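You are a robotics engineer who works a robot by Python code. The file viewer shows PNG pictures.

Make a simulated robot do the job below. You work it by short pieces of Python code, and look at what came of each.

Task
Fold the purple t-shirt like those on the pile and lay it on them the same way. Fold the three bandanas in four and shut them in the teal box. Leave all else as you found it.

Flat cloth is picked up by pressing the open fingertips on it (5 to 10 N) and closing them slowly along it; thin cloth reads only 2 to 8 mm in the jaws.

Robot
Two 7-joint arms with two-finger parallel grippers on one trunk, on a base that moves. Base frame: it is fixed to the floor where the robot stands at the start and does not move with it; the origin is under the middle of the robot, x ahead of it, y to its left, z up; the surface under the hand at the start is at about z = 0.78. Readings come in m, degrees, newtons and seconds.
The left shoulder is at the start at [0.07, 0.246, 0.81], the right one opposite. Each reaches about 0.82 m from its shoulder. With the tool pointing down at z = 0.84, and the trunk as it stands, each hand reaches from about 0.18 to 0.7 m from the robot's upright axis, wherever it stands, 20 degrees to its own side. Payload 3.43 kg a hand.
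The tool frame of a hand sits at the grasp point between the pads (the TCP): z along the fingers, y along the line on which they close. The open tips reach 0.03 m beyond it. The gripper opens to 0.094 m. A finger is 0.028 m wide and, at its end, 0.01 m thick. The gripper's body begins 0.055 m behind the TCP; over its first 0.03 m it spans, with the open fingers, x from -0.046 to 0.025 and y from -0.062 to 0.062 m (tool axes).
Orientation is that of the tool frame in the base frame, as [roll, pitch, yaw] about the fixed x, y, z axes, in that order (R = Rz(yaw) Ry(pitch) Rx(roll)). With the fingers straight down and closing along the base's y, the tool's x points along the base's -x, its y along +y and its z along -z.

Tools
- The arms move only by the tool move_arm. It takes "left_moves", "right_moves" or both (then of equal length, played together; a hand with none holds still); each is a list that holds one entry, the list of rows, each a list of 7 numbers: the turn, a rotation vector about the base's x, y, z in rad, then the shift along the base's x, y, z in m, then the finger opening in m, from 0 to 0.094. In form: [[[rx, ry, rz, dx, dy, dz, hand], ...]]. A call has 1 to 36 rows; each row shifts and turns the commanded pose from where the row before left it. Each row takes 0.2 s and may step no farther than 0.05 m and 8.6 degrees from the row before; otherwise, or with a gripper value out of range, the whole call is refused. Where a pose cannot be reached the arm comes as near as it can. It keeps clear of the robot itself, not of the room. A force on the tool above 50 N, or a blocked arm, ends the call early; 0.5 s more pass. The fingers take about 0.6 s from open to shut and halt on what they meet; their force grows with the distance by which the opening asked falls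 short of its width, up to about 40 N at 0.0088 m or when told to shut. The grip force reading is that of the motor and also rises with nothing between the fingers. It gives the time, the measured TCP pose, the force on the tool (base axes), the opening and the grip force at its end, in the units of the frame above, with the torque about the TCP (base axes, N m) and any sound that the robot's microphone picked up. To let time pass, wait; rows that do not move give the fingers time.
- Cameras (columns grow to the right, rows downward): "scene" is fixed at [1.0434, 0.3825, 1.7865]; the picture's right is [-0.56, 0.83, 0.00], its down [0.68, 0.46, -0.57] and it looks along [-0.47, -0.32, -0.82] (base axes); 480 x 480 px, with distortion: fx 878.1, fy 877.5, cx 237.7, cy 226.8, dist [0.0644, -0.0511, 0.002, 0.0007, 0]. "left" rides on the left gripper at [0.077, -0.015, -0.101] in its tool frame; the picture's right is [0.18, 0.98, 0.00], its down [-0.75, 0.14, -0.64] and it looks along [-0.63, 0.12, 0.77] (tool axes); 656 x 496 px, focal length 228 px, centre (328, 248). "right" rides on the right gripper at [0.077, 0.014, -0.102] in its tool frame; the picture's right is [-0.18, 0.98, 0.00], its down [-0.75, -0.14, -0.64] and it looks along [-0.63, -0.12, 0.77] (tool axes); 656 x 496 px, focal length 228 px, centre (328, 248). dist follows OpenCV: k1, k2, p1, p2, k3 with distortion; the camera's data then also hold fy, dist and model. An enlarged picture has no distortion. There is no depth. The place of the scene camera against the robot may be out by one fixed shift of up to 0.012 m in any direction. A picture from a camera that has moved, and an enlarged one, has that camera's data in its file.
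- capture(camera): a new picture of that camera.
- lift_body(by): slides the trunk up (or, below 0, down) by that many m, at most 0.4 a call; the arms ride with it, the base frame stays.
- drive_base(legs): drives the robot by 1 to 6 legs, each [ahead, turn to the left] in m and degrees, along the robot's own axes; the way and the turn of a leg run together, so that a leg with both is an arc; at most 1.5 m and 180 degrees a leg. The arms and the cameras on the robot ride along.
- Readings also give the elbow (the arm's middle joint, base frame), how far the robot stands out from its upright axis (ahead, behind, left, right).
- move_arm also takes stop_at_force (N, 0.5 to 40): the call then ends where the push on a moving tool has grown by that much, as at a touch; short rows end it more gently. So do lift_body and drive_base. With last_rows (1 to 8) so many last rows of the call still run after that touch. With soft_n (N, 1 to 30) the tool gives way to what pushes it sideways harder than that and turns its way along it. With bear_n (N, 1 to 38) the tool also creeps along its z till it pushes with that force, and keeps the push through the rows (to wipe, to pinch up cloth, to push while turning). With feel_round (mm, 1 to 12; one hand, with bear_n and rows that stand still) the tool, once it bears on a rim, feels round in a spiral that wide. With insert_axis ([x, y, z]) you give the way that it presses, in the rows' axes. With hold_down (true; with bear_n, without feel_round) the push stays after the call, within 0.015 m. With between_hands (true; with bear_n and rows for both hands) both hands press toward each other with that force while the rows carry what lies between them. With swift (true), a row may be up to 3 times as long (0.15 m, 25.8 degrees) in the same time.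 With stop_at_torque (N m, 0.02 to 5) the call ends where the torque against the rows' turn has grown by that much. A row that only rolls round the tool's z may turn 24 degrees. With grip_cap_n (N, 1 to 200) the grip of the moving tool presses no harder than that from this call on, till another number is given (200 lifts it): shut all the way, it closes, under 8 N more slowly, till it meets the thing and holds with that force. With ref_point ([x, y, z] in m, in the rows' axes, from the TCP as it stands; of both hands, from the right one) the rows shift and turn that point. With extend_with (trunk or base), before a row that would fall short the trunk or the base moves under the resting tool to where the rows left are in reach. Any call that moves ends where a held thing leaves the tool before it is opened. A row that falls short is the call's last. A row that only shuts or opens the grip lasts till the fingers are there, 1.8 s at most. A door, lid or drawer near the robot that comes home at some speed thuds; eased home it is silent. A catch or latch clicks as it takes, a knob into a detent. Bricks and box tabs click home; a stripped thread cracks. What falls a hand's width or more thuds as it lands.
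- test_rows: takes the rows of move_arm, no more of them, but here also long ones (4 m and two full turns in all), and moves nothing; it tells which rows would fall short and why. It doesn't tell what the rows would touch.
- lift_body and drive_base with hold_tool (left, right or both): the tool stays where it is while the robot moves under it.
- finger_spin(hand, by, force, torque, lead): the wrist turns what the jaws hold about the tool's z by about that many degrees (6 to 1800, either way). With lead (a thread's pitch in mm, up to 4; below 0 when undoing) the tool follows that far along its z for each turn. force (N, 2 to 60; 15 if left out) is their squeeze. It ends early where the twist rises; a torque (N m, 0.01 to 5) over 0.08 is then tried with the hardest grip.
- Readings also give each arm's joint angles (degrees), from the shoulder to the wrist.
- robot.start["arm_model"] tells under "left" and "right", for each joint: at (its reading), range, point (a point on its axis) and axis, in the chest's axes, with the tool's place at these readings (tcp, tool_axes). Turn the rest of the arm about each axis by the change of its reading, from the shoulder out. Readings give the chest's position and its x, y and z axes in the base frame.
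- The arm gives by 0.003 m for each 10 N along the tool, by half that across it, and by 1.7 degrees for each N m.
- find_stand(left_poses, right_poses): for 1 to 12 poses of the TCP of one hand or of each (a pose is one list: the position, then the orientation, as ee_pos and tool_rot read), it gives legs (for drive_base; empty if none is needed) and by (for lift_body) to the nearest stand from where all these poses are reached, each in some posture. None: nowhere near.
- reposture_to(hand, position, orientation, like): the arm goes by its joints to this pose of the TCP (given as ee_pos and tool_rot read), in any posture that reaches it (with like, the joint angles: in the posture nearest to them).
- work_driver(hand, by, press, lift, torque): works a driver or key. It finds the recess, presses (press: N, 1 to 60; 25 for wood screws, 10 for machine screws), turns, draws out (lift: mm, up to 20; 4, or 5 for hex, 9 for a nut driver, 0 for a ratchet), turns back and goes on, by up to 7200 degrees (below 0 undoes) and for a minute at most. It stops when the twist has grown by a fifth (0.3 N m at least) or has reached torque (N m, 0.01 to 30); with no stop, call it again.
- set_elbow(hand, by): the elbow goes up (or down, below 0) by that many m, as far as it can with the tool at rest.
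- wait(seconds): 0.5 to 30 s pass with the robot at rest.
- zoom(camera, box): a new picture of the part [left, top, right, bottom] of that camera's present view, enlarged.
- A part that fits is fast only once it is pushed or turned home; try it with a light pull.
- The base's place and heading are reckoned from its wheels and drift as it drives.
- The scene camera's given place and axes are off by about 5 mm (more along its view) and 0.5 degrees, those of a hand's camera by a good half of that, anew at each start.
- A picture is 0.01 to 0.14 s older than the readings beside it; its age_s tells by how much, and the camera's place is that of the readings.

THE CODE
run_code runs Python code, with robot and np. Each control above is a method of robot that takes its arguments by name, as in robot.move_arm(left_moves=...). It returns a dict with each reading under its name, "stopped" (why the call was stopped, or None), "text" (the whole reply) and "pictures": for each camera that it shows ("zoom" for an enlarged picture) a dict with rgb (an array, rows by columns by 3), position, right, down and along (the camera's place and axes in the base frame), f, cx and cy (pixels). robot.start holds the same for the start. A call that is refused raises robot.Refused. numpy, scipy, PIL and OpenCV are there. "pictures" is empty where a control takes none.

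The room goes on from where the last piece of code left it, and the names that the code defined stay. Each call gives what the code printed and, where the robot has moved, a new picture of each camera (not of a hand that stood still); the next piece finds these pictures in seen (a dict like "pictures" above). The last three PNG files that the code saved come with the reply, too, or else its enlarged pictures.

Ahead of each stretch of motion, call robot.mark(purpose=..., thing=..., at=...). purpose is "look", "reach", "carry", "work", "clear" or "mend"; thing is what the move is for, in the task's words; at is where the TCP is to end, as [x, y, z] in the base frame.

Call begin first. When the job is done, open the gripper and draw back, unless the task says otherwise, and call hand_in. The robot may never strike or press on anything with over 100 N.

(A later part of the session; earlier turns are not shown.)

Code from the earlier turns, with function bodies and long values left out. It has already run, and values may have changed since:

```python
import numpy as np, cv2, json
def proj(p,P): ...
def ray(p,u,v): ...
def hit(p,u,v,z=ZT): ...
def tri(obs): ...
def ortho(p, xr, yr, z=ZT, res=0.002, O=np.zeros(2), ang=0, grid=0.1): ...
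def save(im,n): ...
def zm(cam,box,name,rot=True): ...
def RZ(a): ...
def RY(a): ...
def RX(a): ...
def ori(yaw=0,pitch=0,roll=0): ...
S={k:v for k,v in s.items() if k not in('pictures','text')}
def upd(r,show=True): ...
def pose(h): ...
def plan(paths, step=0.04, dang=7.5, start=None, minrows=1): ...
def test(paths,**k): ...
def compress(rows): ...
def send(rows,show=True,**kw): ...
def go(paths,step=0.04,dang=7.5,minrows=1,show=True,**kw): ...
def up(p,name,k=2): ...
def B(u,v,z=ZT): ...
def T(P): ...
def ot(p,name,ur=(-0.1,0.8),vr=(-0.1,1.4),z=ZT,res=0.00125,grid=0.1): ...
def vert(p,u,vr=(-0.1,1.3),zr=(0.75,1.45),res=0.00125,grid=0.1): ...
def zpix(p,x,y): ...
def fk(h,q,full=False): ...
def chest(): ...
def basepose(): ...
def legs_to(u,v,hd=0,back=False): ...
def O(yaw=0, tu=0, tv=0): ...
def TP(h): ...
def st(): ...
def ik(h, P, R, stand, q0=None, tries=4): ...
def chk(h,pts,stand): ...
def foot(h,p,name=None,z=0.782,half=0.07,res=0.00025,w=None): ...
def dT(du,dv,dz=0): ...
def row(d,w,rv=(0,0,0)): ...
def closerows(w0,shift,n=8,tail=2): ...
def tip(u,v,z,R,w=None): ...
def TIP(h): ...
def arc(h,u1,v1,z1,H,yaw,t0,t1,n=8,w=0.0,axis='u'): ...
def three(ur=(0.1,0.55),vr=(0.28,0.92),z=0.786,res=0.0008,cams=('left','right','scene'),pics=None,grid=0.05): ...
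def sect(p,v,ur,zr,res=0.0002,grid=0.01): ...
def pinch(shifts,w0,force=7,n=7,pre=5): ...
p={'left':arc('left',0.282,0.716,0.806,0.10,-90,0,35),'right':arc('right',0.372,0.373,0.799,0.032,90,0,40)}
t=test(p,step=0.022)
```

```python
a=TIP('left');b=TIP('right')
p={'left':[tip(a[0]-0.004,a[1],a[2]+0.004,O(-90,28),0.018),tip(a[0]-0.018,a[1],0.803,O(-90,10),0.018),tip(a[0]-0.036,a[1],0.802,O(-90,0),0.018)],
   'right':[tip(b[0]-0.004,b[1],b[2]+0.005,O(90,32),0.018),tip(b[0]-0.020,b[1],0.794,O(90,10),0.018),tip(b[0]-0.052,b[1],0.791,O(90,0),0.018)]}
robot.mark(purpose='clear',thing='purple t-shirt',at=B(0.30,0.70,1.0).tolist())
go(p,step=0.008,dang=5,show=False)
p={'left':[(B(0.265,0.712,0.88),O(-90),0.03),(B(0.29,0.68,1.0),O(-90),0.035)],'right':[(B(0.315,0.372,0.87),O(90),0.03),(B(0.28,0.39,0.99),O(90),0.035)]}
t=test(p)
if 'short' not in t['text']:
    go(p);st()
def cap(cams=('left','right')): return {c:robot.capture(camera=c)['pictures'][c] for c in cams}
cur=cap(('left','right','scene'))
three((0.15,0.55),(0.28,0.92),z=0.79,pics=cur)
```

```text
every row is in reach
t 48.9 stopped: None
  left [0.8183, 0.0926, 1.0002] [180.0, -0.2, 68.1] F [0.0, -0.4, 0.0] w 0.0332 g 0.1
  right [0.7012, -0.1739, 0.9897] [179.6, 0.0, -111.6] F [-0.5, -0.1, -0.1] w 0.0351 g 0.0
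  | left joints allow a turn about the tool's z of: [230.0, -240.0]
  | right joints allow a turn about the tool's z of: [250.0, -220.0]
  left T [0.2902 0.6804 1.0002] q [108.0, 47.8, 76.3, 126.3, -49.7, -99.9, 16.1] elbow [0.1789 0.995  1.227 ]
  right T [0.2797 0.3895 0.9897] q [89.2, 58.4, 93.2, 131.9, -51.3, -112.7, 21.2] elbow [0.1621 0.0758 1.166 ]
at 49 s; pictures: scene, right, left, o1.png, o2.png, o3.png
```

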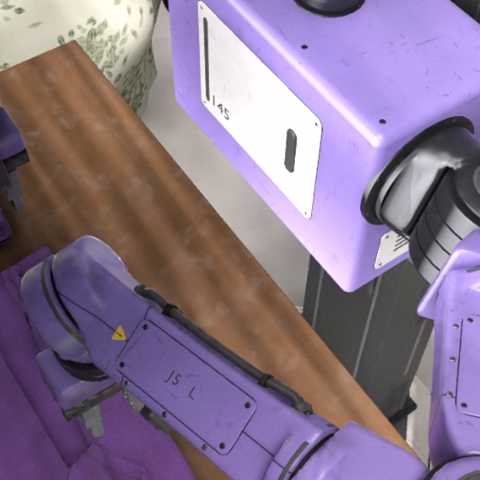

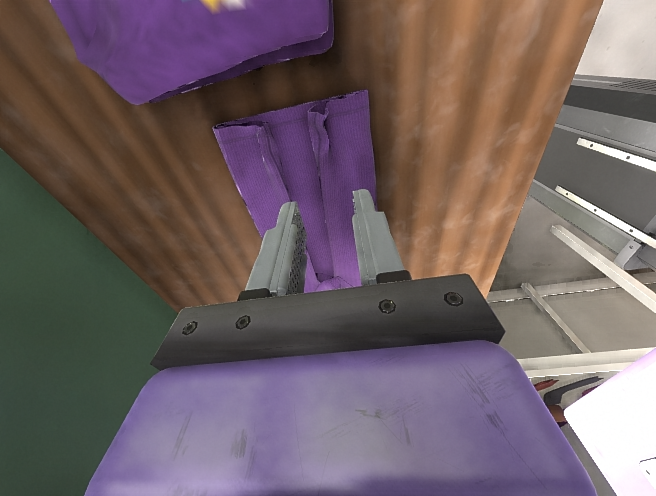

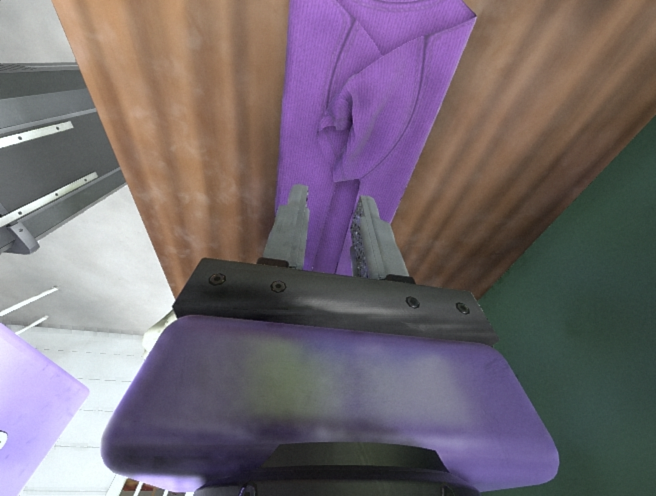

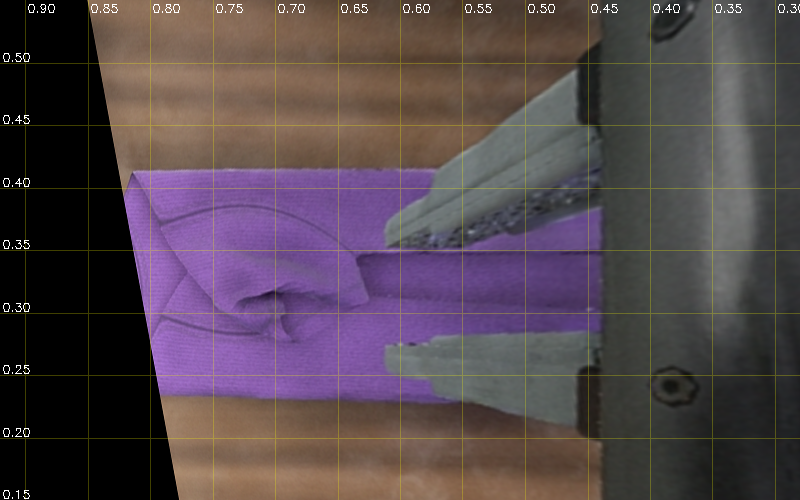

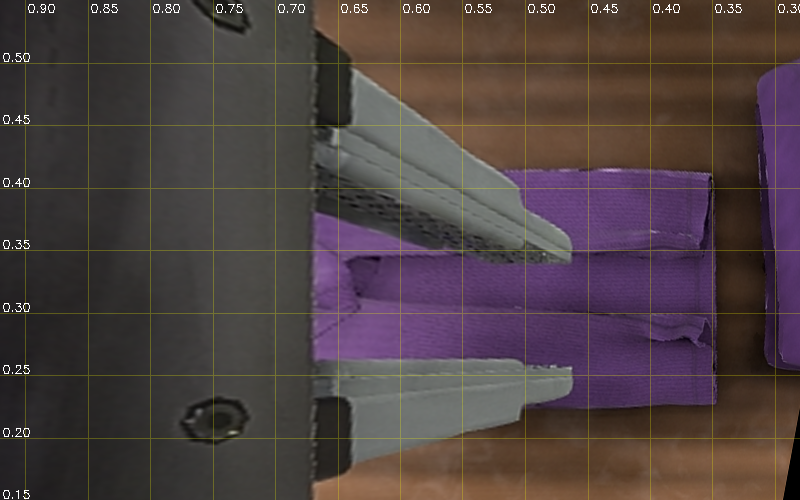

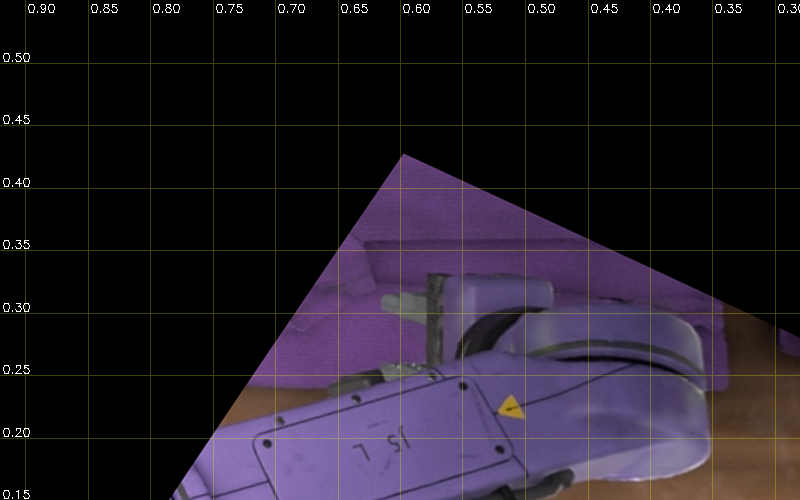

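```python
def ikpath(h,pts,stand,q=None):
    out=[];Q=[]
    for P,R in pts:
        e,q=ik(h,P,R,stand,q,tries=2);out.append(round(float(e),1));Q.append(np.round(q))
    return out,Q
def hempts(h,tl=20):
    u=0.392 if h=='left' else 0.248;yw=-180 if h=='left' else 0
    return [tip(u,0.37,0.783,O(yw))[:2],tip(u,0.58,0.96,O(yw,0,-tl/2))[:2],tip(u,0.785,0.81,O(yw,0,-tl))[:2]]
for stn in[(-0.089,0.55,1,1.165),(-0.089,0.55,1,1.08),(-0.089,0.55,-10,1.08),(-0.089,0.55,10,1.08),(-0.089,0.55,20,1.165),(-0.11,0.60,-10,1.08),(-0.11,0.62,-20,1.08)]:
    for h in('left','right'):
        o,Q=ikpath(h,hempts(h),stn);print(stn,h,o,Q[0] if h=='left' else Q[-1])
def pl(P,R): return [float(x) for x in(*P,*R.as_euler('xyz',degrees=True))]
for tl in(0,20):
    r=robot.find_stand(left_poses=[pl(*x) for x in hempts('left',tl)],right_poses=[pl(*x) for x in hempts('right',tl)]);print(r['text'])
```

```text
(-0.089, 0.55, 1, 1.165) left [12.1, 0.0, 0.0] [ 68. -21.  90.  43. -82. -94. -87.]
(-0.089, 0.55, 1, 1.165) right [0.0, 0.0, 63.2] [  63.  -21.   90.   68.  -78. -120.  130.]
(-0.089, 0.55, 1, 1.08) left [3.6, 0.0, 0.0] [  79.  -21.   90.   47.  -68. -103.  -81.]
(-0.089, 0.55, 1, 1.08) right [0.0, 0.0, 61.7] [  79.  -21.   90.   72.  -59. -122.  136.]
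(-0.089, 0.55, -10, 1.08) left [0.0, 0.0, 0.0] [ 84.  -3.  84.  65. -63. -99. -71.]
(-0.089, 0.55, -10, 1.08) right [0.0, 0.0, 106.3] [  76.  -21.   90.   80.  -69. -112.  126.]
(-0.089, 0.55, 10, 1.08) left [42.8, 0.0, 0.0] [ 78. -21.  90.  56. -74. -95. -84.]
(-0.089, 0.55, 10, 1.08) right [14.2, 0.0, 23.2] [  79.  -21.   90.   64.  -51. -132.  144.]
(-0.089, 0.55, 20, 1.165) left [91.2, 0.0, 0.0] [ 61. -21.  90.  61. -97. -82. -94.]
(-0.089, 0.55, 20, 1.165) right [11.0, 0.0, 0.0] [  72.  -16.   84.   60.  -58. -125.  142.]
(-0.11, 0.6, -10, 1.08) left [0.0, 0.0, 0.0] [  82.  -19.   86.   39.  -63. -101.  -81.]
(-0.11, 0.6, -10, 1.08) right [0.0, 0.0, 71.9] [  77.  -21.   90.   76.  -64. -121.  128.]
(-0.11, 0.62, -20, 1.08) left [0.0, 0.0, 0.0] [  81.   -3.   90.   54.  -65. -103.  -70.]
(-0.11, 0.62, -20, 1.08) right [0.0, 0.0, 96.8] [  75.  -21.   90.   83.  -71. -116.  121.]
legs: None
by: None
legs: None
by: None
at 49 s; pictures: scene
```

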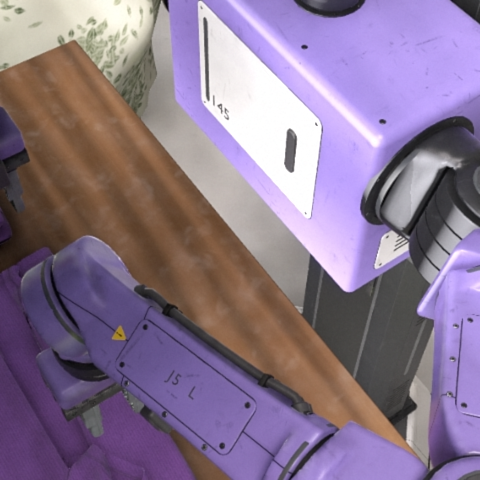

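```python
def fs(L,R_):
    r=robot.find_stand(left_poses=[pl(*x[:2]) for x in L],right_poses=[pl(*x[:2]) for x in R_]) if L and R_ else (robot.find_stand(left_poses=[pl(*x[:2]) for x in L]) if L else robot.find_stand(right_poses=[pl(*x[:2]) for x in R_]))
    return r['text'].replace('\n',' ')
L=hempts('left',0);R_=hempts('right',0)
for i in range(3): print(i,fs([L[i]],[R_[i]]),'|',fs([L[i]],None),'|',fs(None,[R_[i]]))
print(fs(L[:2],R_[:2]),fs(L[1:],R_[1:]))
for lean in(0,15):
    p={'left':[tip(0.39,0.55,0.90,O(-150),0.035),tip(0.392,0.40,0.85,O(-180),0.035),tip(0.392,0.37,0.785,O(-180),0.035),tip(0.392,0.58,0.96,O(-180),0),tip(0.392,0.785,0.81,O(-180),0)],
       'right':[tip(0.25,0.37,0.90,O(30,lean),0.035),tip(0.248,0.37,0.85,O(0,lean),0.035),tip(0.248,0.37,0.785,O(0,lean),0.035),tip(0.248,0.58,0.96,O(0,lean),0),tip(0.248,0.785,0.81,O(0,lean),0)]}
    print(lean,len(plan(p)['left']));test(p)
```

```text
0 legs: [[0.0, 45.0], [-0.2121, 0.0], [0.0, -60.0]] by: -0.1 | legs: [[0.0, 45.0], [-0.2121, 0.0], [0.0, -75.0]] by: -0.1 | legs: [] by: 0.0
1 legs: [] by: 0.0 | legs: [] by: 0.0 | legs: [] by: 0.0
2 legs: [[0.0, -56.3], [-0.2704, 0.0], [0.0, 41.3]] by: -0.1 | legs: [] by: 0.0 | legs: [[0.0, -45.0], [-0.2121, 0.0], [0.0, 60.0]] by: 0.0
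legs: None by: None legs: None by: None
0 30
left hand would fall short: row 15 (row 15: the arm would meet the robot's body; short by 0.024 m and 0.0 degrees; another posture of the arm reaches the last pose; with extend_with the robot looks for a place from which the rows are in reach)
right hand would fall short: row 30 (row 30: the arm would meet the robot's body; short by 0.017 m and 0.0 degrees; no clear posture reaches the last pose from here; it does with the tool turned by [12.0, -28.0, 0.0] degrees about the base axes; with extend_with the robot looks for a place from which the rows are in reach)
15 31
left hand would fall short: row 16 (row 16: joint 2 at its end (1 is at the shoulder); short by 0.028 m and 0.0 degrees; another posture of the arm reaches the last pose; with extend_with the robot looks for a place from which the rows are in reach)
right hand would fall short: row 6, 7, 8, 9 (row 6: joint 4 at its end (1 is at the shoulder); short by 0.007 m and 5.0 degrees; no clear posture reaches the last pose from here; it does with the tool turned by [13.0, -5.0, 4.0] degrees about the base axes; with extend_with the robot looks for a place from which the rows are in reach)
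at 49 s; pictures: scene
```

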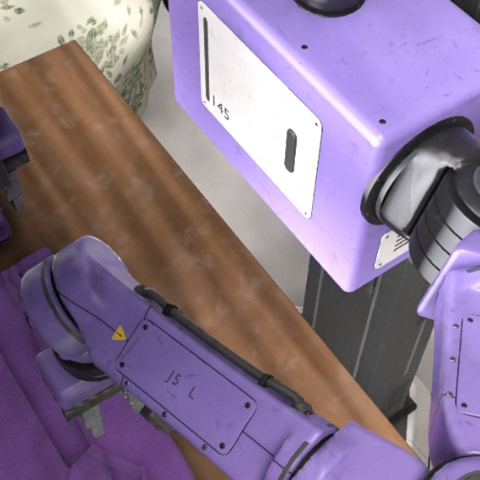

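```python
za=zm('right',[200,70,390,190],'z1.png');zb=zm('left',[260,0,490,200],'z2.png')
```

```text
at 49 s; pictures: z1.png, z2.png
```

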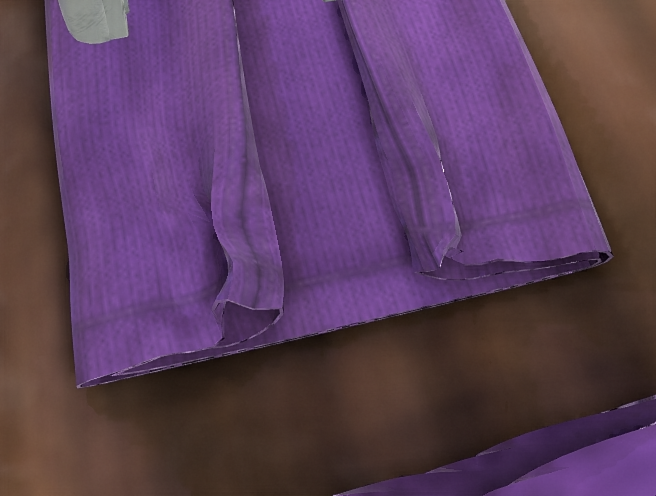

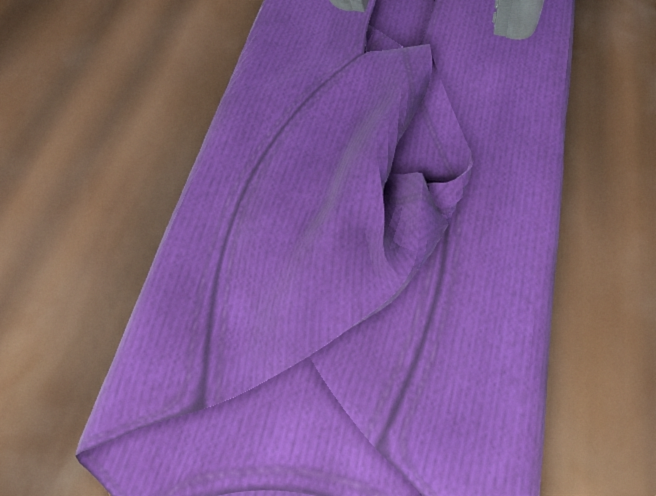

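```python
def emu(paths,stand):
    u,v,hd,cz=stand;u0,v0,h0=basepose();c0=B(u0,v0,S['chest position'][2]);c=B(u,v,cz);Q=RZ(h0-hd)
    return {h:[(c0+Q.apply(np.array(P)-c),Q*R,w) for P,R,w in L] for h,L in paths.items()}
UF,UN=0.388,0.252
def both(v,z,tv=0,w=None,lf=0,ln=0,uf=UF,un=UN): return tip(uf,v,z,O(-180,-lf,tv),w),tip(un,v,z,O(0,ln,tv),w)
def mk(L): return {'left':[x[0] for x in L],'right':[x[1] for x in L]}
for hd in(-8,-12,-16):
  for ve in(0.70,):
    seq=[(tip(0.385,0.52,0.89,O(-140),0.032),tip(0.25,0.37,0.89,O(40),0.032)),both(0.385,0.84),both(0.374,0.785),both(0.34,0.85,-10),both(0.27,0.86,-22),both(0.48,0.89,0),both(ve,0.81,0),both(ve+0.015,0.785,0)]
    pp=emu(mk(seq),(-0.089,0.55,hd,1.165));print(hd,ve,len(plan(pp)['left']));test(pp)
```

```text
-8 0.7 29
every row is in reach
-12 0.7 29
right hand would fall short: row 29 (row 29: the arm would meet the robot's body; short by 0.025 m and 0.0 degrees; no clear posture reaches the last pose from here; it does with the tool turned by [9.0, -12.0, 0.0] degrees about the base axes; with extend_with the robot looks for a place from which the rows are in reach)
-16 0.7 28
right hand would fall short: row 27, 28 (row 27: the arm would meet the robot's body; short by 0.017 m and 0.0 degrees; no clear posture reaches the last pose from here; it does with the tool turned by [15.0, -1.0, 0.0] degrees about the base axes; with extend_with the robot looks for a place from which the rows are in reach)
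at 49 s; pictures: scene
```

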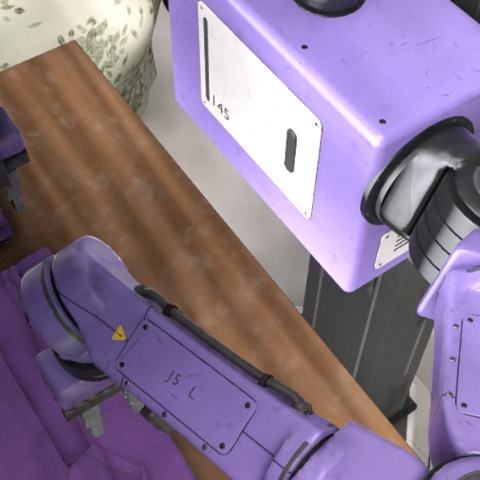

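```python
for uf in(0.388,0.36,0.34,0.31):
    seq=[(tip(0.385,0.52,0.89,O(-140),0.032),tip(0.25,0.37,0.89,O(40),0.032)),both(0.385,0.84),both(0.374,0.785,uf=uf),both(0.48,0.89,0,uf=uf),both(0.70,0.81,0,uf=uf),both(0.715,0.785,0,uf=uf)]
    pp=emu(mk(seq),(-0.089,0.55,-8,1.165));print(uf,len(plan(pp)['left']));test(pp)
    print(fs([pp['left'][-1]],[pp['right'][-1]]),'|',fs([pp['left'][2]],[pp['right'][2]]))
```

```text
0.388 25
every row is in reach
legs: [[0.0, -45.0], [-0.2121, 0.0], [0.0, 45.0]] by: -0.1 | legs: [] by: -0.1
0.36 25
every row is in reach
legs: [[0.0, -45.0], [-0.2121, 0.0], [0.0, 45.0]] by: -0.1 | legs: [] by: -0.1
0.34 25
left hand would fall short: row 17 (row 17: the arm would meet the other arm; short by 0.014 m and 0.0 degrees; another posture of the arm reaches the last pose; with extend_with the robot looks for a place from which the rows are in reach)
right hand would fall short: row 17 (row 17: the arm would meet the other arm; short by 0.014 m and 0.0 degrees; no clear posture reaches the last pose from here; it does with the base 0.1 m ahead and 0.0 to the left and the trunk moved by -0.15; it does with the tool turned by [8.0, -13.0, 0.0] degrees about the base axes; with extend_with the robot looks for a place from which the rows are in reach)
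legs: [[0.0, -45.0], [-0.2121, 0.0], [0.0, 45.0]] by: -0.1 | legs: [] by: -0.1
0.31 26
left hand would fall short: row 14 (row 14: the arm would meet the other arm; short by 0.033 m and 0.0 degrees; another posture of the arm reaches the last pose; with extend_with the robot looks for a place from which the rows are in reach)
right hand would fall short: row 14 (row 14: the arm would meet the other arm; short by 0.006 m and 0.0 degrees; no clear posture reaches the last pose from here; it does with the tool turned by [8.0, -13.0, 0.0] degrees about the base axes; with extend_with the robot looks for a place from which the rows are in reach)
legs: [[0.0, -45.0], [-0.2121, 0.0], [0.0, 45.0]] by: -0.1 | legs: [[0.0, 45.0], [-0.2121, 0.0], [0.0, -45.0]] by: -0.1
at 49 s; pictures: scene
```

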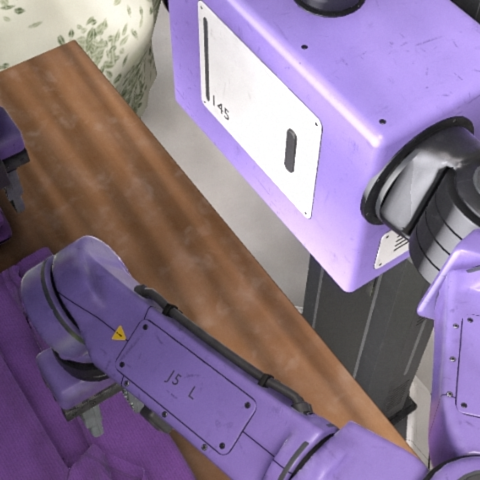

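```python
robot.mark(purpose='reach',thing='purple t-shirt, hem corners',at=B(0.388,0.374,0.812).tolist())
upd(robot.drive_base(legs=[[0,-9]]),False);print(basepose())
seq=[(tip(0.37,0.50,0.885,O(-150),0.032),tip(0.25,0.36,0.885,O(35),0.032)),both(0.382,0.835,w=0.032,uf=0.39,un=0.25),both(0.374,0.802,w=0.032,uf=0.39,un=0.25)]
p=mk(seq);t=test(p,step=0.035)
if 'short' not in t['text']:
    go(p,step=0.035);st()
    cur=cap()
    save(np.hstack([foot('left',cur['left'],z=0.787)[:555,:555],foot('right',cur['right'],z=0.787)[:555,:555]]),'o1.png')
```

```text
(np.float64(-0.0955), np.float64(0.5515), np.float64(-8.131314686431704))
every row is in reach
t 53.6 stopped: None
  left [0.7978, -0.2284, 0.8324] [-179.8, -0.1, -21.4] F [0.1, 0.2, 0.8] w 0.0332 g 0.0
  right [0.6679, -0.1766, 0.8323] [-180.0, -0.2, 158.3] F [0.5, 0.4, 0.4] w 0.0321 g 0.0
  | left joints allow a turn about the tool's z of: [90.0, -270.0]
  | right joints allow a turn about the tool's z of: [70.0, -270.0]
  left T [0.3896 0.3745 0.8324] q [75.6, -6.9, 83.6, 57.8, -71.6, -94.3, -76.8] elbow [0.2745 0.6811 1.0931]
  right T [0.2498 0.3747 0.8323] q [77.8, 46.7, 75.8, 123.6, -83.2, -90.7, 99.1] elbow [0.1262 0.0766 1.114 ]
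at 54 s; pictures: scene, right, left, o1.png
```

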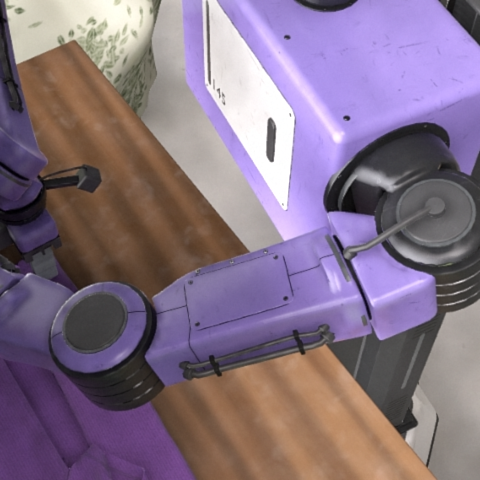

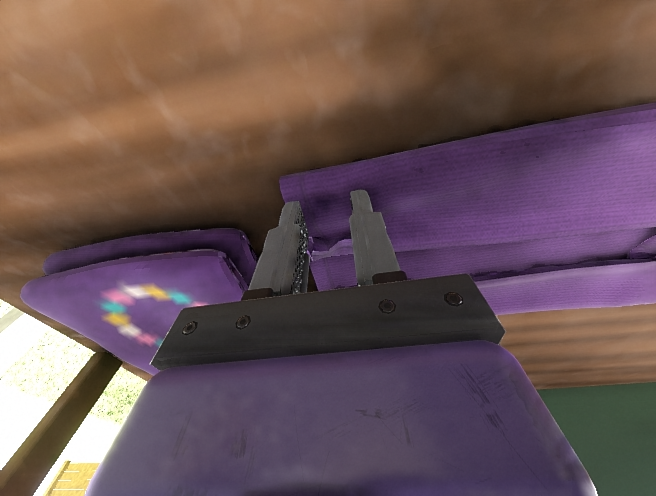

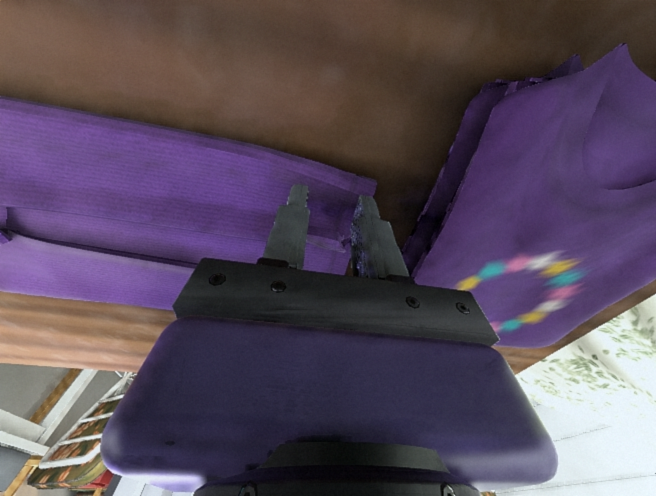

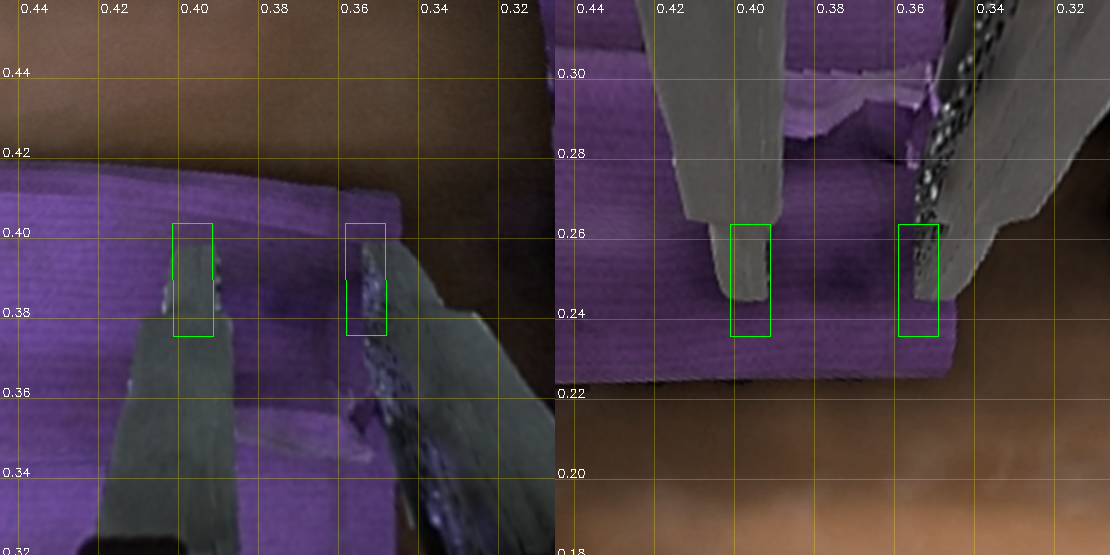

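```python
p={'left':[tip(0.391,0.373,0.791,O(-180),0.032)],'right':[tip(0.247,0.371,0.791,O(0),0.032)]}
go(p,step=0.012,show=False)
pinch({'left':dT(0,0.014),'right':dT(0,0.014)},{'left':0.032,'right':0.032})
za=zm('right',[220,110,440,276],'z1.png');zb=zm('left',[220,110,440,276],'z2.png')
```

```text
touch {'left': (array([0.3915, 0.3729, 0.8148]), [0.0, 1.2, 7.6]), 'right': (array([0.2475, 0.3711, 0.8165]), [0.1, -0.5, 4.9])} None
t 58.8 stopped: None
  left [0.8029, -0.218, 0.8146] [179.7, 0.1, -22.0] F [-0.9, -1.1, 6.4] w 0.0027 g 39.9
  right [0.6685, -0.1659, 0.816] [-179.7, 0.4, 158.4] F [-0.3, -2.6, 6.1] w 0.0041 g 9.2
  | left joints allow a turn about the tool's z of: [90.0, -270.0]
  | right joints allow a turn about the tool's z of: [70.0, -270.0]
  left T [0.3905 0.3861 0.8146] q [73.8, -4.6, 83.3, 59.4, -73.8, -92.0, -78.6] elbow [0.2764 0.6926 1.083 ]
  right T [0.2464 0.3849 0.816 ] q [76.7, 44.1, 74.1, 122.4, -86.5, -88.9, 100.8] elbow [0.1346 0.0853 1.106 ]
at 59 s; pictures: scene, right, left, z1.png, z2.png
```

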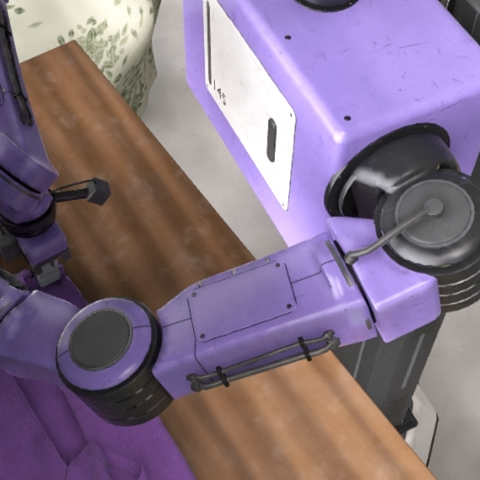

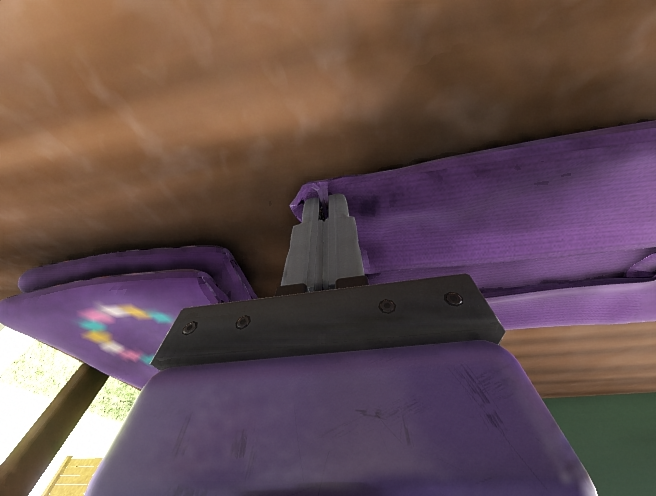

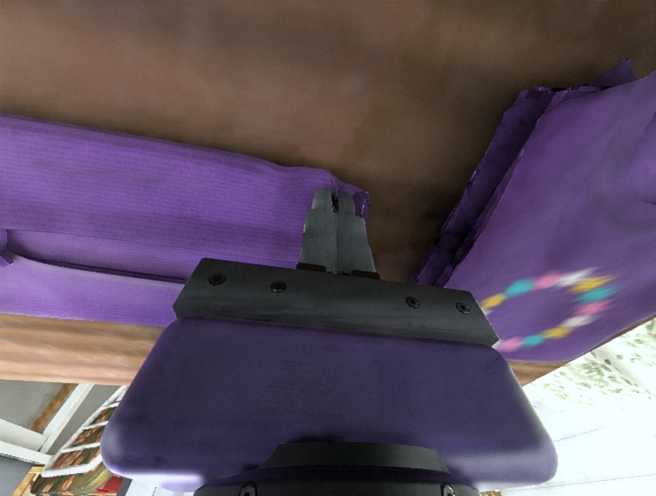

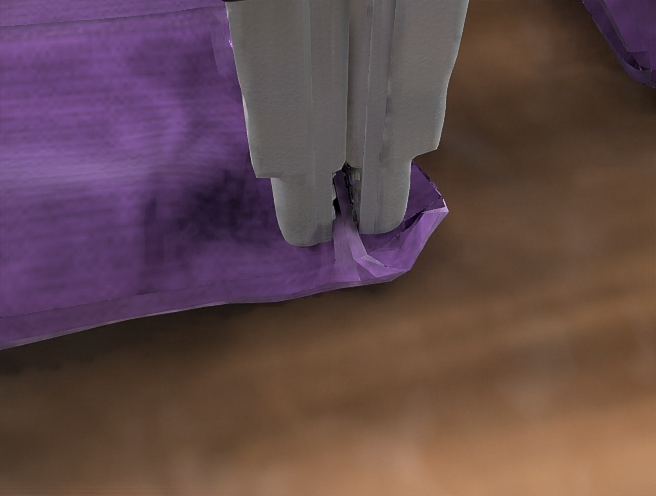

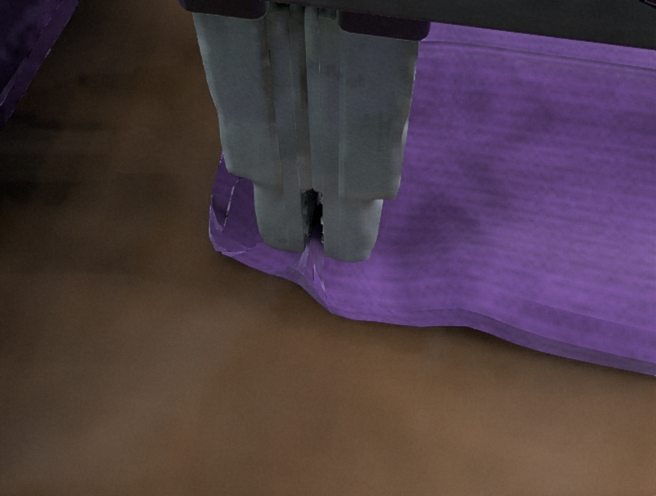

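```python
robot.mark(purpose='work',thing='purple t-shirt, fold hem up to the shoulders',at=B(0.39,0.70,0.835).tolist())
p={'left':[tip(0.393,0.380,0.822,O(-180),0)],'right':[tip(0.244,0.379,0.822,O(0),0)]}
go(p,step=0.012)
za=zm('right',[200,90,460,286],'z1.png');zb=zm('left',[200,90,460,286],'z2.png')
```

```text
t 60.2 stopped: None
  left [0.8037, -0.2239, 0.8489] [179.9, 0.2, -21.6] F [0.0, 0.5, -0.2] w 0.0027 g 39.8
  right [0.6647, -0.1707, 0.8498] [179.6, -0.4, 158.4] F [0.1, 0.1, -0.4] w 0.0041 g 8.9
  | left joints allow a turn about the tool's z of: [100.0, -270.0]
  | right joints allow a turn about the tool's z of: [70.0, -270.0]
at 60 s; pictures: scene, right, left, z1.png, z2.png
```

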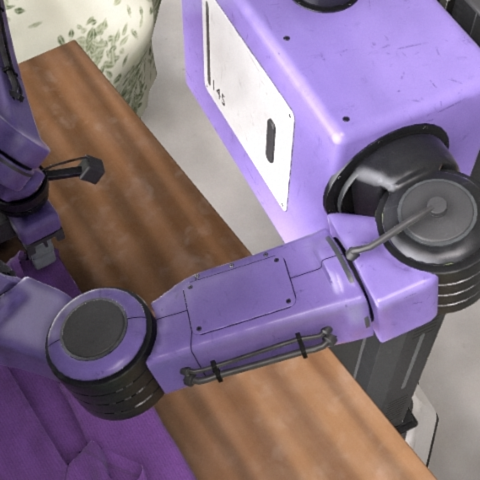

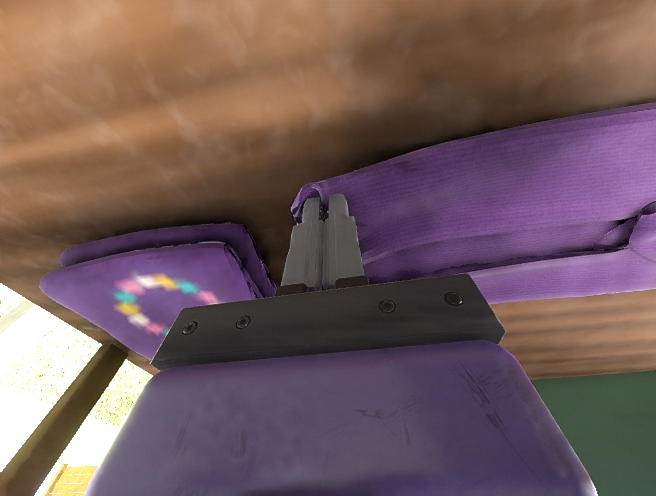

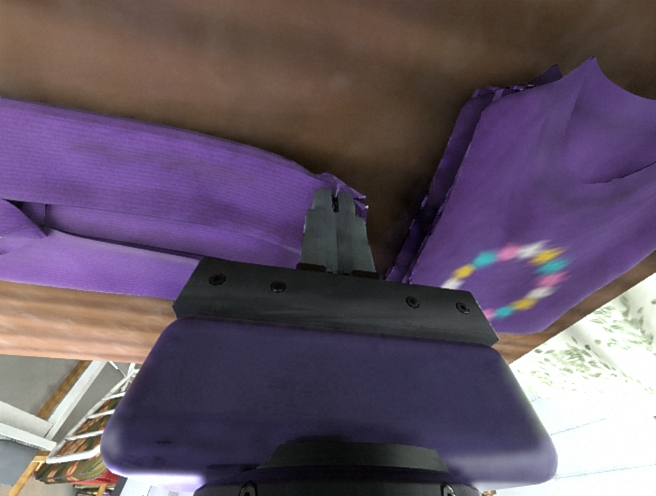

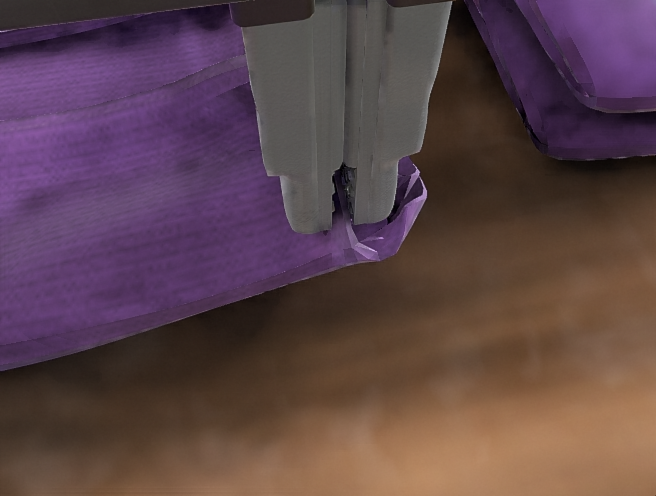

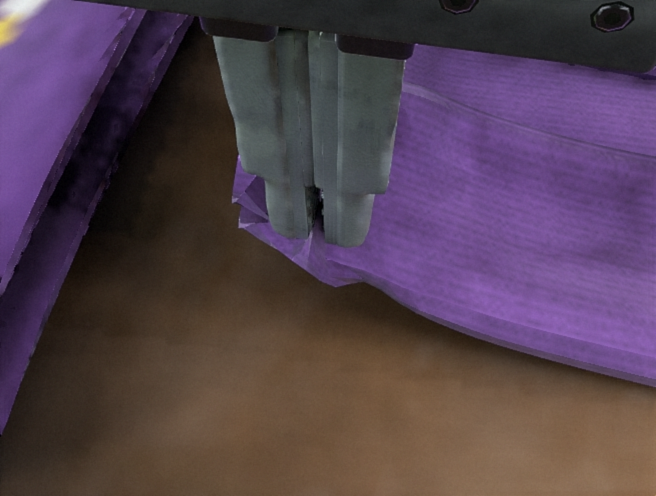

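```python
seq=[both(0.345,0.855,-9,0,uf=0.396,un=0.242),both(0.262,0.865,-22,0,uf=0.399,un=0.239)]
p=mk(seq);t=test(p,step=0.02)
if 'short' not in t['text']:
    go(p,step=0.02);st();print(TIP('left'),TIP('right'))
    cur=cap(('left','right','scene'))
    three((0.15,0.55),(0.15,0.92),z=0.787,pics=cur)
```

```text
every row is in reach
t 62.5 stopped: None
  left [0.769, -0.3257, 0.893] [158.4, -0.2, -21.7] F [-1.2, 0.3, 0.8] w 0.0027 g 40.2
  right [0.6202, -0.2662, 0.8928] [-157.9, 0.0, 158.5] F [-0.5, 0.5, 0.6] w 0.0038 g 8.6
  | left joints allow a turn about the tool's z of: [80.0, -270.0]
  | right joints allow a turn about the tool's z of: [70.0, -290.0]
  left T [0.3988 0.2735 0.893 ] q [75.6, -13.7, 93.4, 48.9, -75.7, -77.3, -89.3] elbow [0.2614 0.649  1.101 ]
  right T [0.2385 0.2738 0.8928] q [94.7, 53.2, 66.2, 131.0, -70.2, -115.2, 109.7] elbow [0.1059 0.0546 1.172 ]
[0.3989 0.2624 0.8651] [0.2386 0.2625 0.865 ]
at 63 s; pictures: scene, right, left, o1.png, o2.png, o3.png
```

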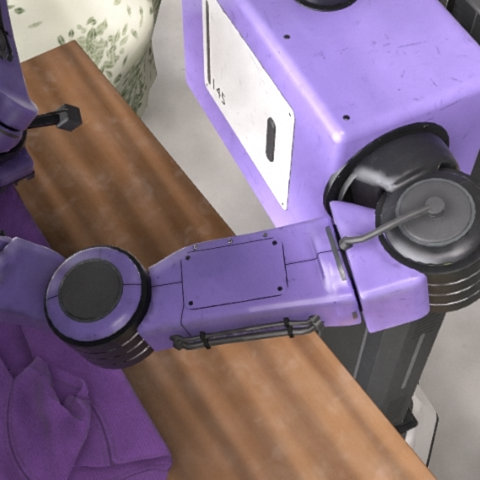

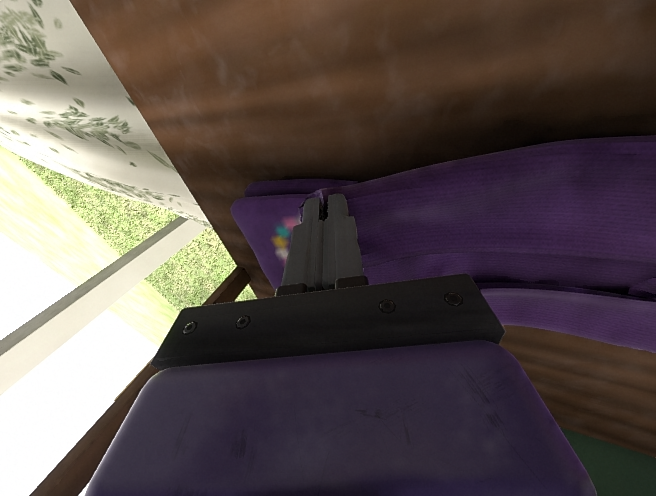

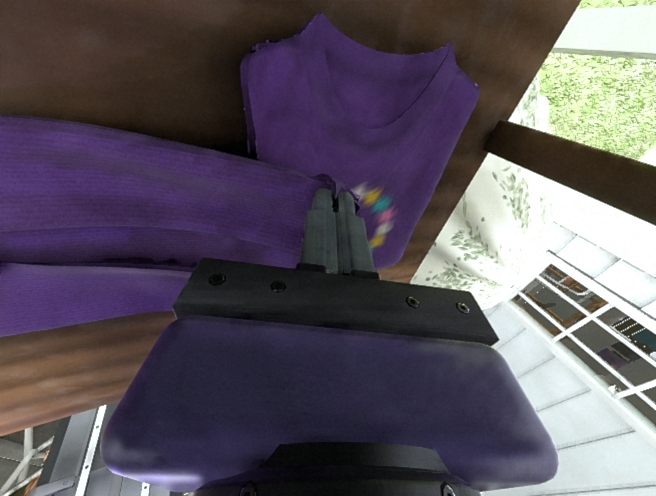

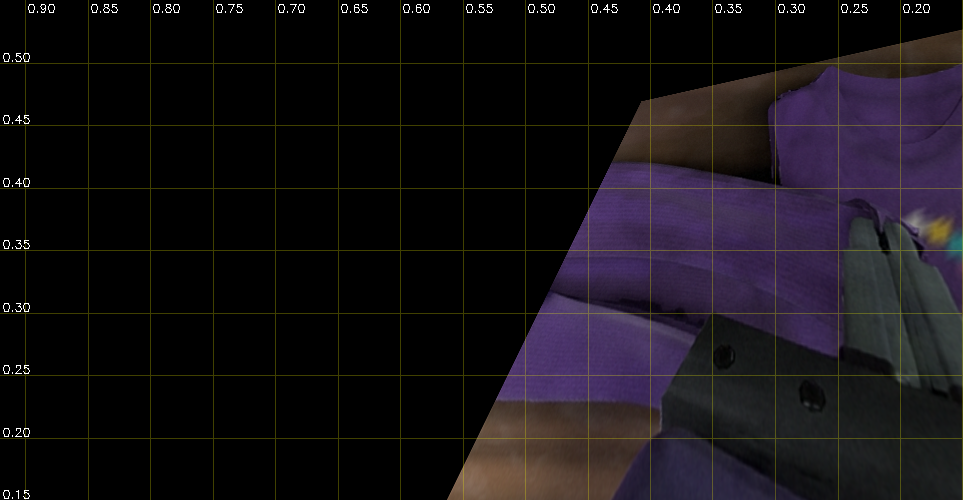

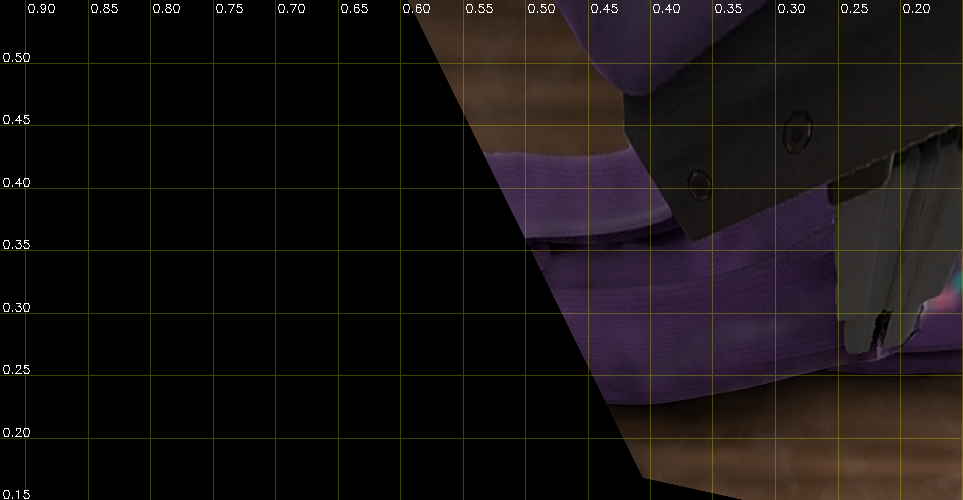

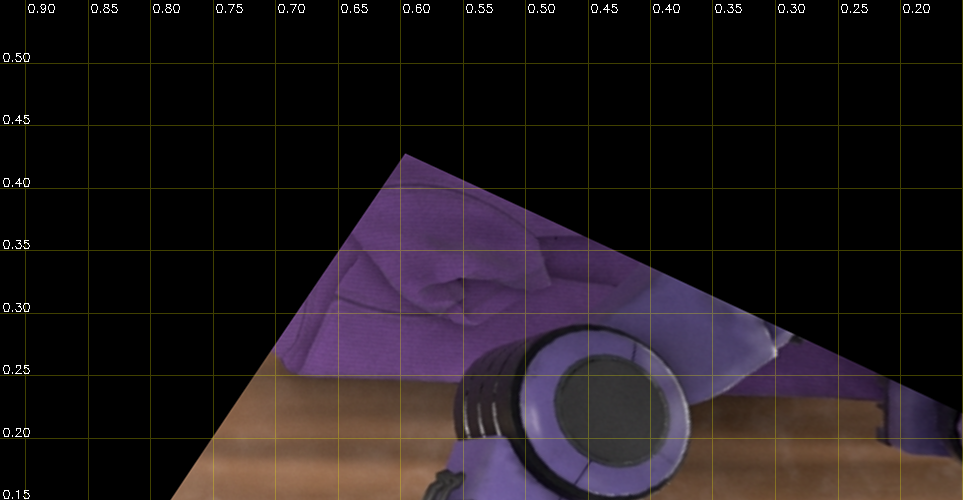

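```python
seq=[both(0.33,0.885,-12,0,uf=0.401,un=0.239),both(0.44,0.893,-3,0,uf=0.403,un=0.240),both(0.54,0.885,0,0,uf=0.403,un=0.241),both(0.615,0.86,0,0,uf=0.402,un=0.243)]
p=mk(seq);t=test(p,step=0.025)
if 'short' not in t['text']:
    go(p,step=0.025);st();print(TIP('left'),TIP('right'))
    cur=cap(('left','right','scene'))
    three((0.15,0.55),(0.3,0.85),z=0.785,pics=cur,res=0.0007)
```

```text
every row is in reach
t 66.1 stopped: None
  left [0.8979, -0.0102, 0.8893] [179.9, 0.1, -21.6] F [-0.5, -0.1, 0.1] w 0.0027 g 39.7
  right [0.75, 0.0484, 0.8901] [-180.0, 0.1, 157.9] F [-0.4, -0.2, 0.1] w 0.0038 g 8.4
  | left joints allow a turn about the tool's z of: [100.0, -330.0]
  | right joints allow a turn about the tool's z of: [70.0, -310.0]
  left T [0.4021 0.6143 0.8893] q [80.4, 41.7, 87.2, 103.8, -68.6, -99.5, -78.4] elbow [0.2661 0.9188 1.126 ]
  right T [0.243  0.6141 0.8901] q [85.3, -0.1, 79.6, 100.4, -67.3, -96.8, 123.1] elbow [0.232  0.2844 1.138 ]
[0.402  0.6142 0.8593] [0.2431 0.6141 0.8601]
at 66 s; pictures: scene, right, left, o1.png, o2.png, o3.png
```

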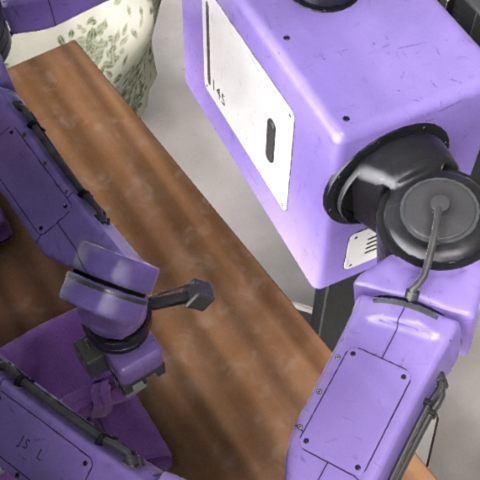

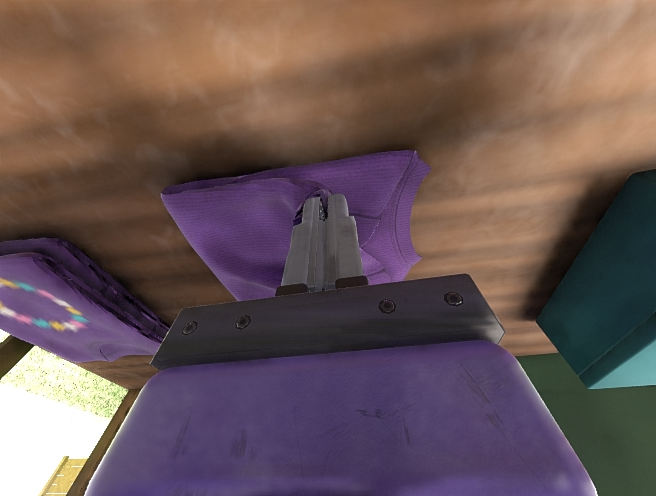

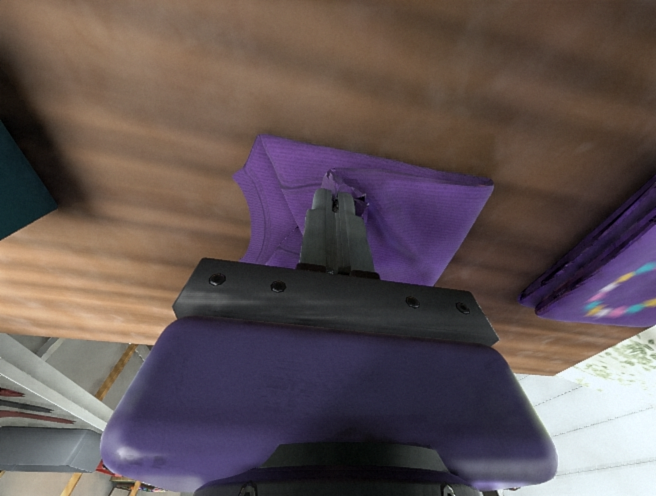

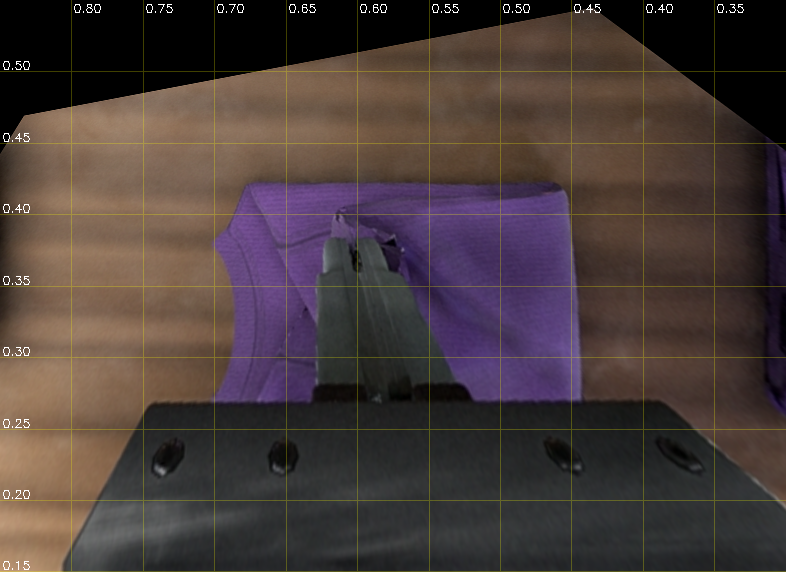

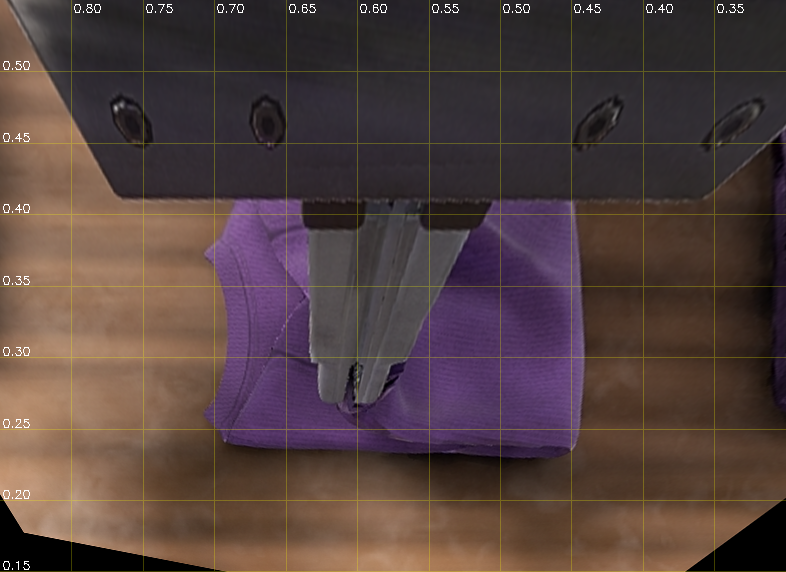

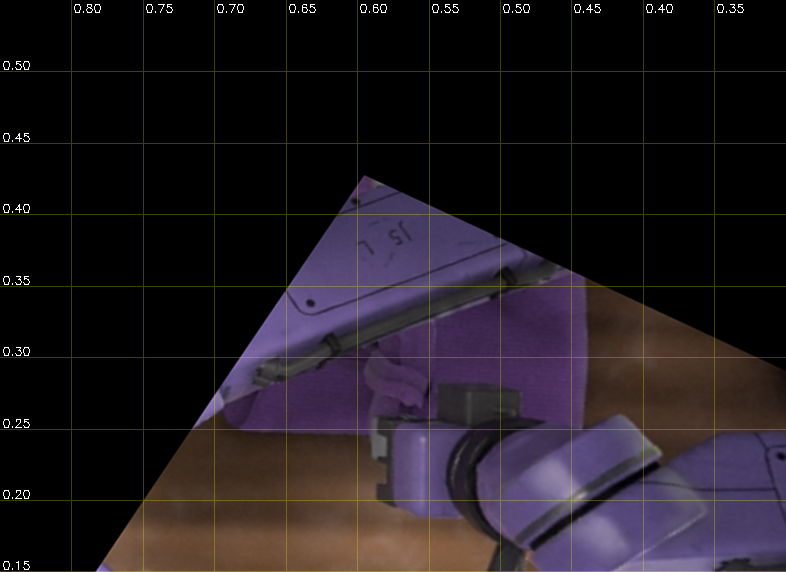

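```python
seq=[both(0.652,0.835,0,0,uf=0.404,un=0.247),both(0.668,0.809,0,0,uf=0.405,un=0.249)]
p=mk(seq);t=test(p,step=0.015)
if 'short' not in t['text']:
    go(p,step=0.015);print(TIP('left'),TIP('right'))
    robot.mark(purpose='clear',thing='purple t-shirt',at=B(0.39,0.68,0.88).tolist())
    seq=[both(0.674,0.809,0,0.02,uf=0.405,un=0.249),both(0.682,0.812,0,0.024,uf=0.405,un=0.249)]
    go(mk(seq),step=0.004,show=False)
    seq=[both(0.686,0.83,0,0.03,uf=0.402,un=0.25),both(0.680,0.86,0,0.04,uf=0.392,un=0.255)]
    go(mk(seq),step=0.015);st()
    cur=cap(('left','right','scene'))
    three((0.17,0.50),(0.42,0.78),z=0.79,pics=cur,res=0.0005,grid=0.02)
```

```text
every row is in reach
t 67.9 stopped: None
  left [0.9207, 0.0392, 0.8401] [179.8, 0.1, -21.6] F [-0.2, -0.2, 0.5] w 0.0027 g 40.4
  right [0.7757, 0.0969, 0.8389] [-179.9, 0.1, 158.5] F [-1.1, 0.5, 0.0] w 0.0038 g 8.9
  | left joints allow a turn about the tool's z of: [80.0, -260.0]
  | right joints allow a turn about the tool's z of: [60.0, -290.0]
[0.405  0.6685 0.8101] [0.249  0.6686 0.8089]
t 70.9 stopped: None
  left [0.913, 0.0548, 0.8907] [180.0, -0.3, -21.6] F [-0.1, 0.5, -0.3] w 0.0397 g 0.0
  right [0.7859, 0.1047, 0.89] [180.0, 0.2, 158.4] F [-0.8, 0.4, -0.8] w 0.04 g 0.1
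  | left joints allow a turn about the tool's z of: [90.0, -260.0]
  | right joints allow a turn about the tool's z of: [60.0, -300.0]
  left T [0.3921 0.6803 0.8907] q [79.6, 54.1, 87.7, 111.5, -69.7, -98.8, -83.3] elbow [0.2315 0.9707 1.13  ]
  right T [0.2556 0.6797 0.89  ] q [83.2, -12.8, 81.1, 84.5, -65.9, -98.7, 120.3] elbow [0.2268 0.349  1.129 ]
at 71 s; pictures: scene, right, left, o1.png, o2.png, o3.png
```

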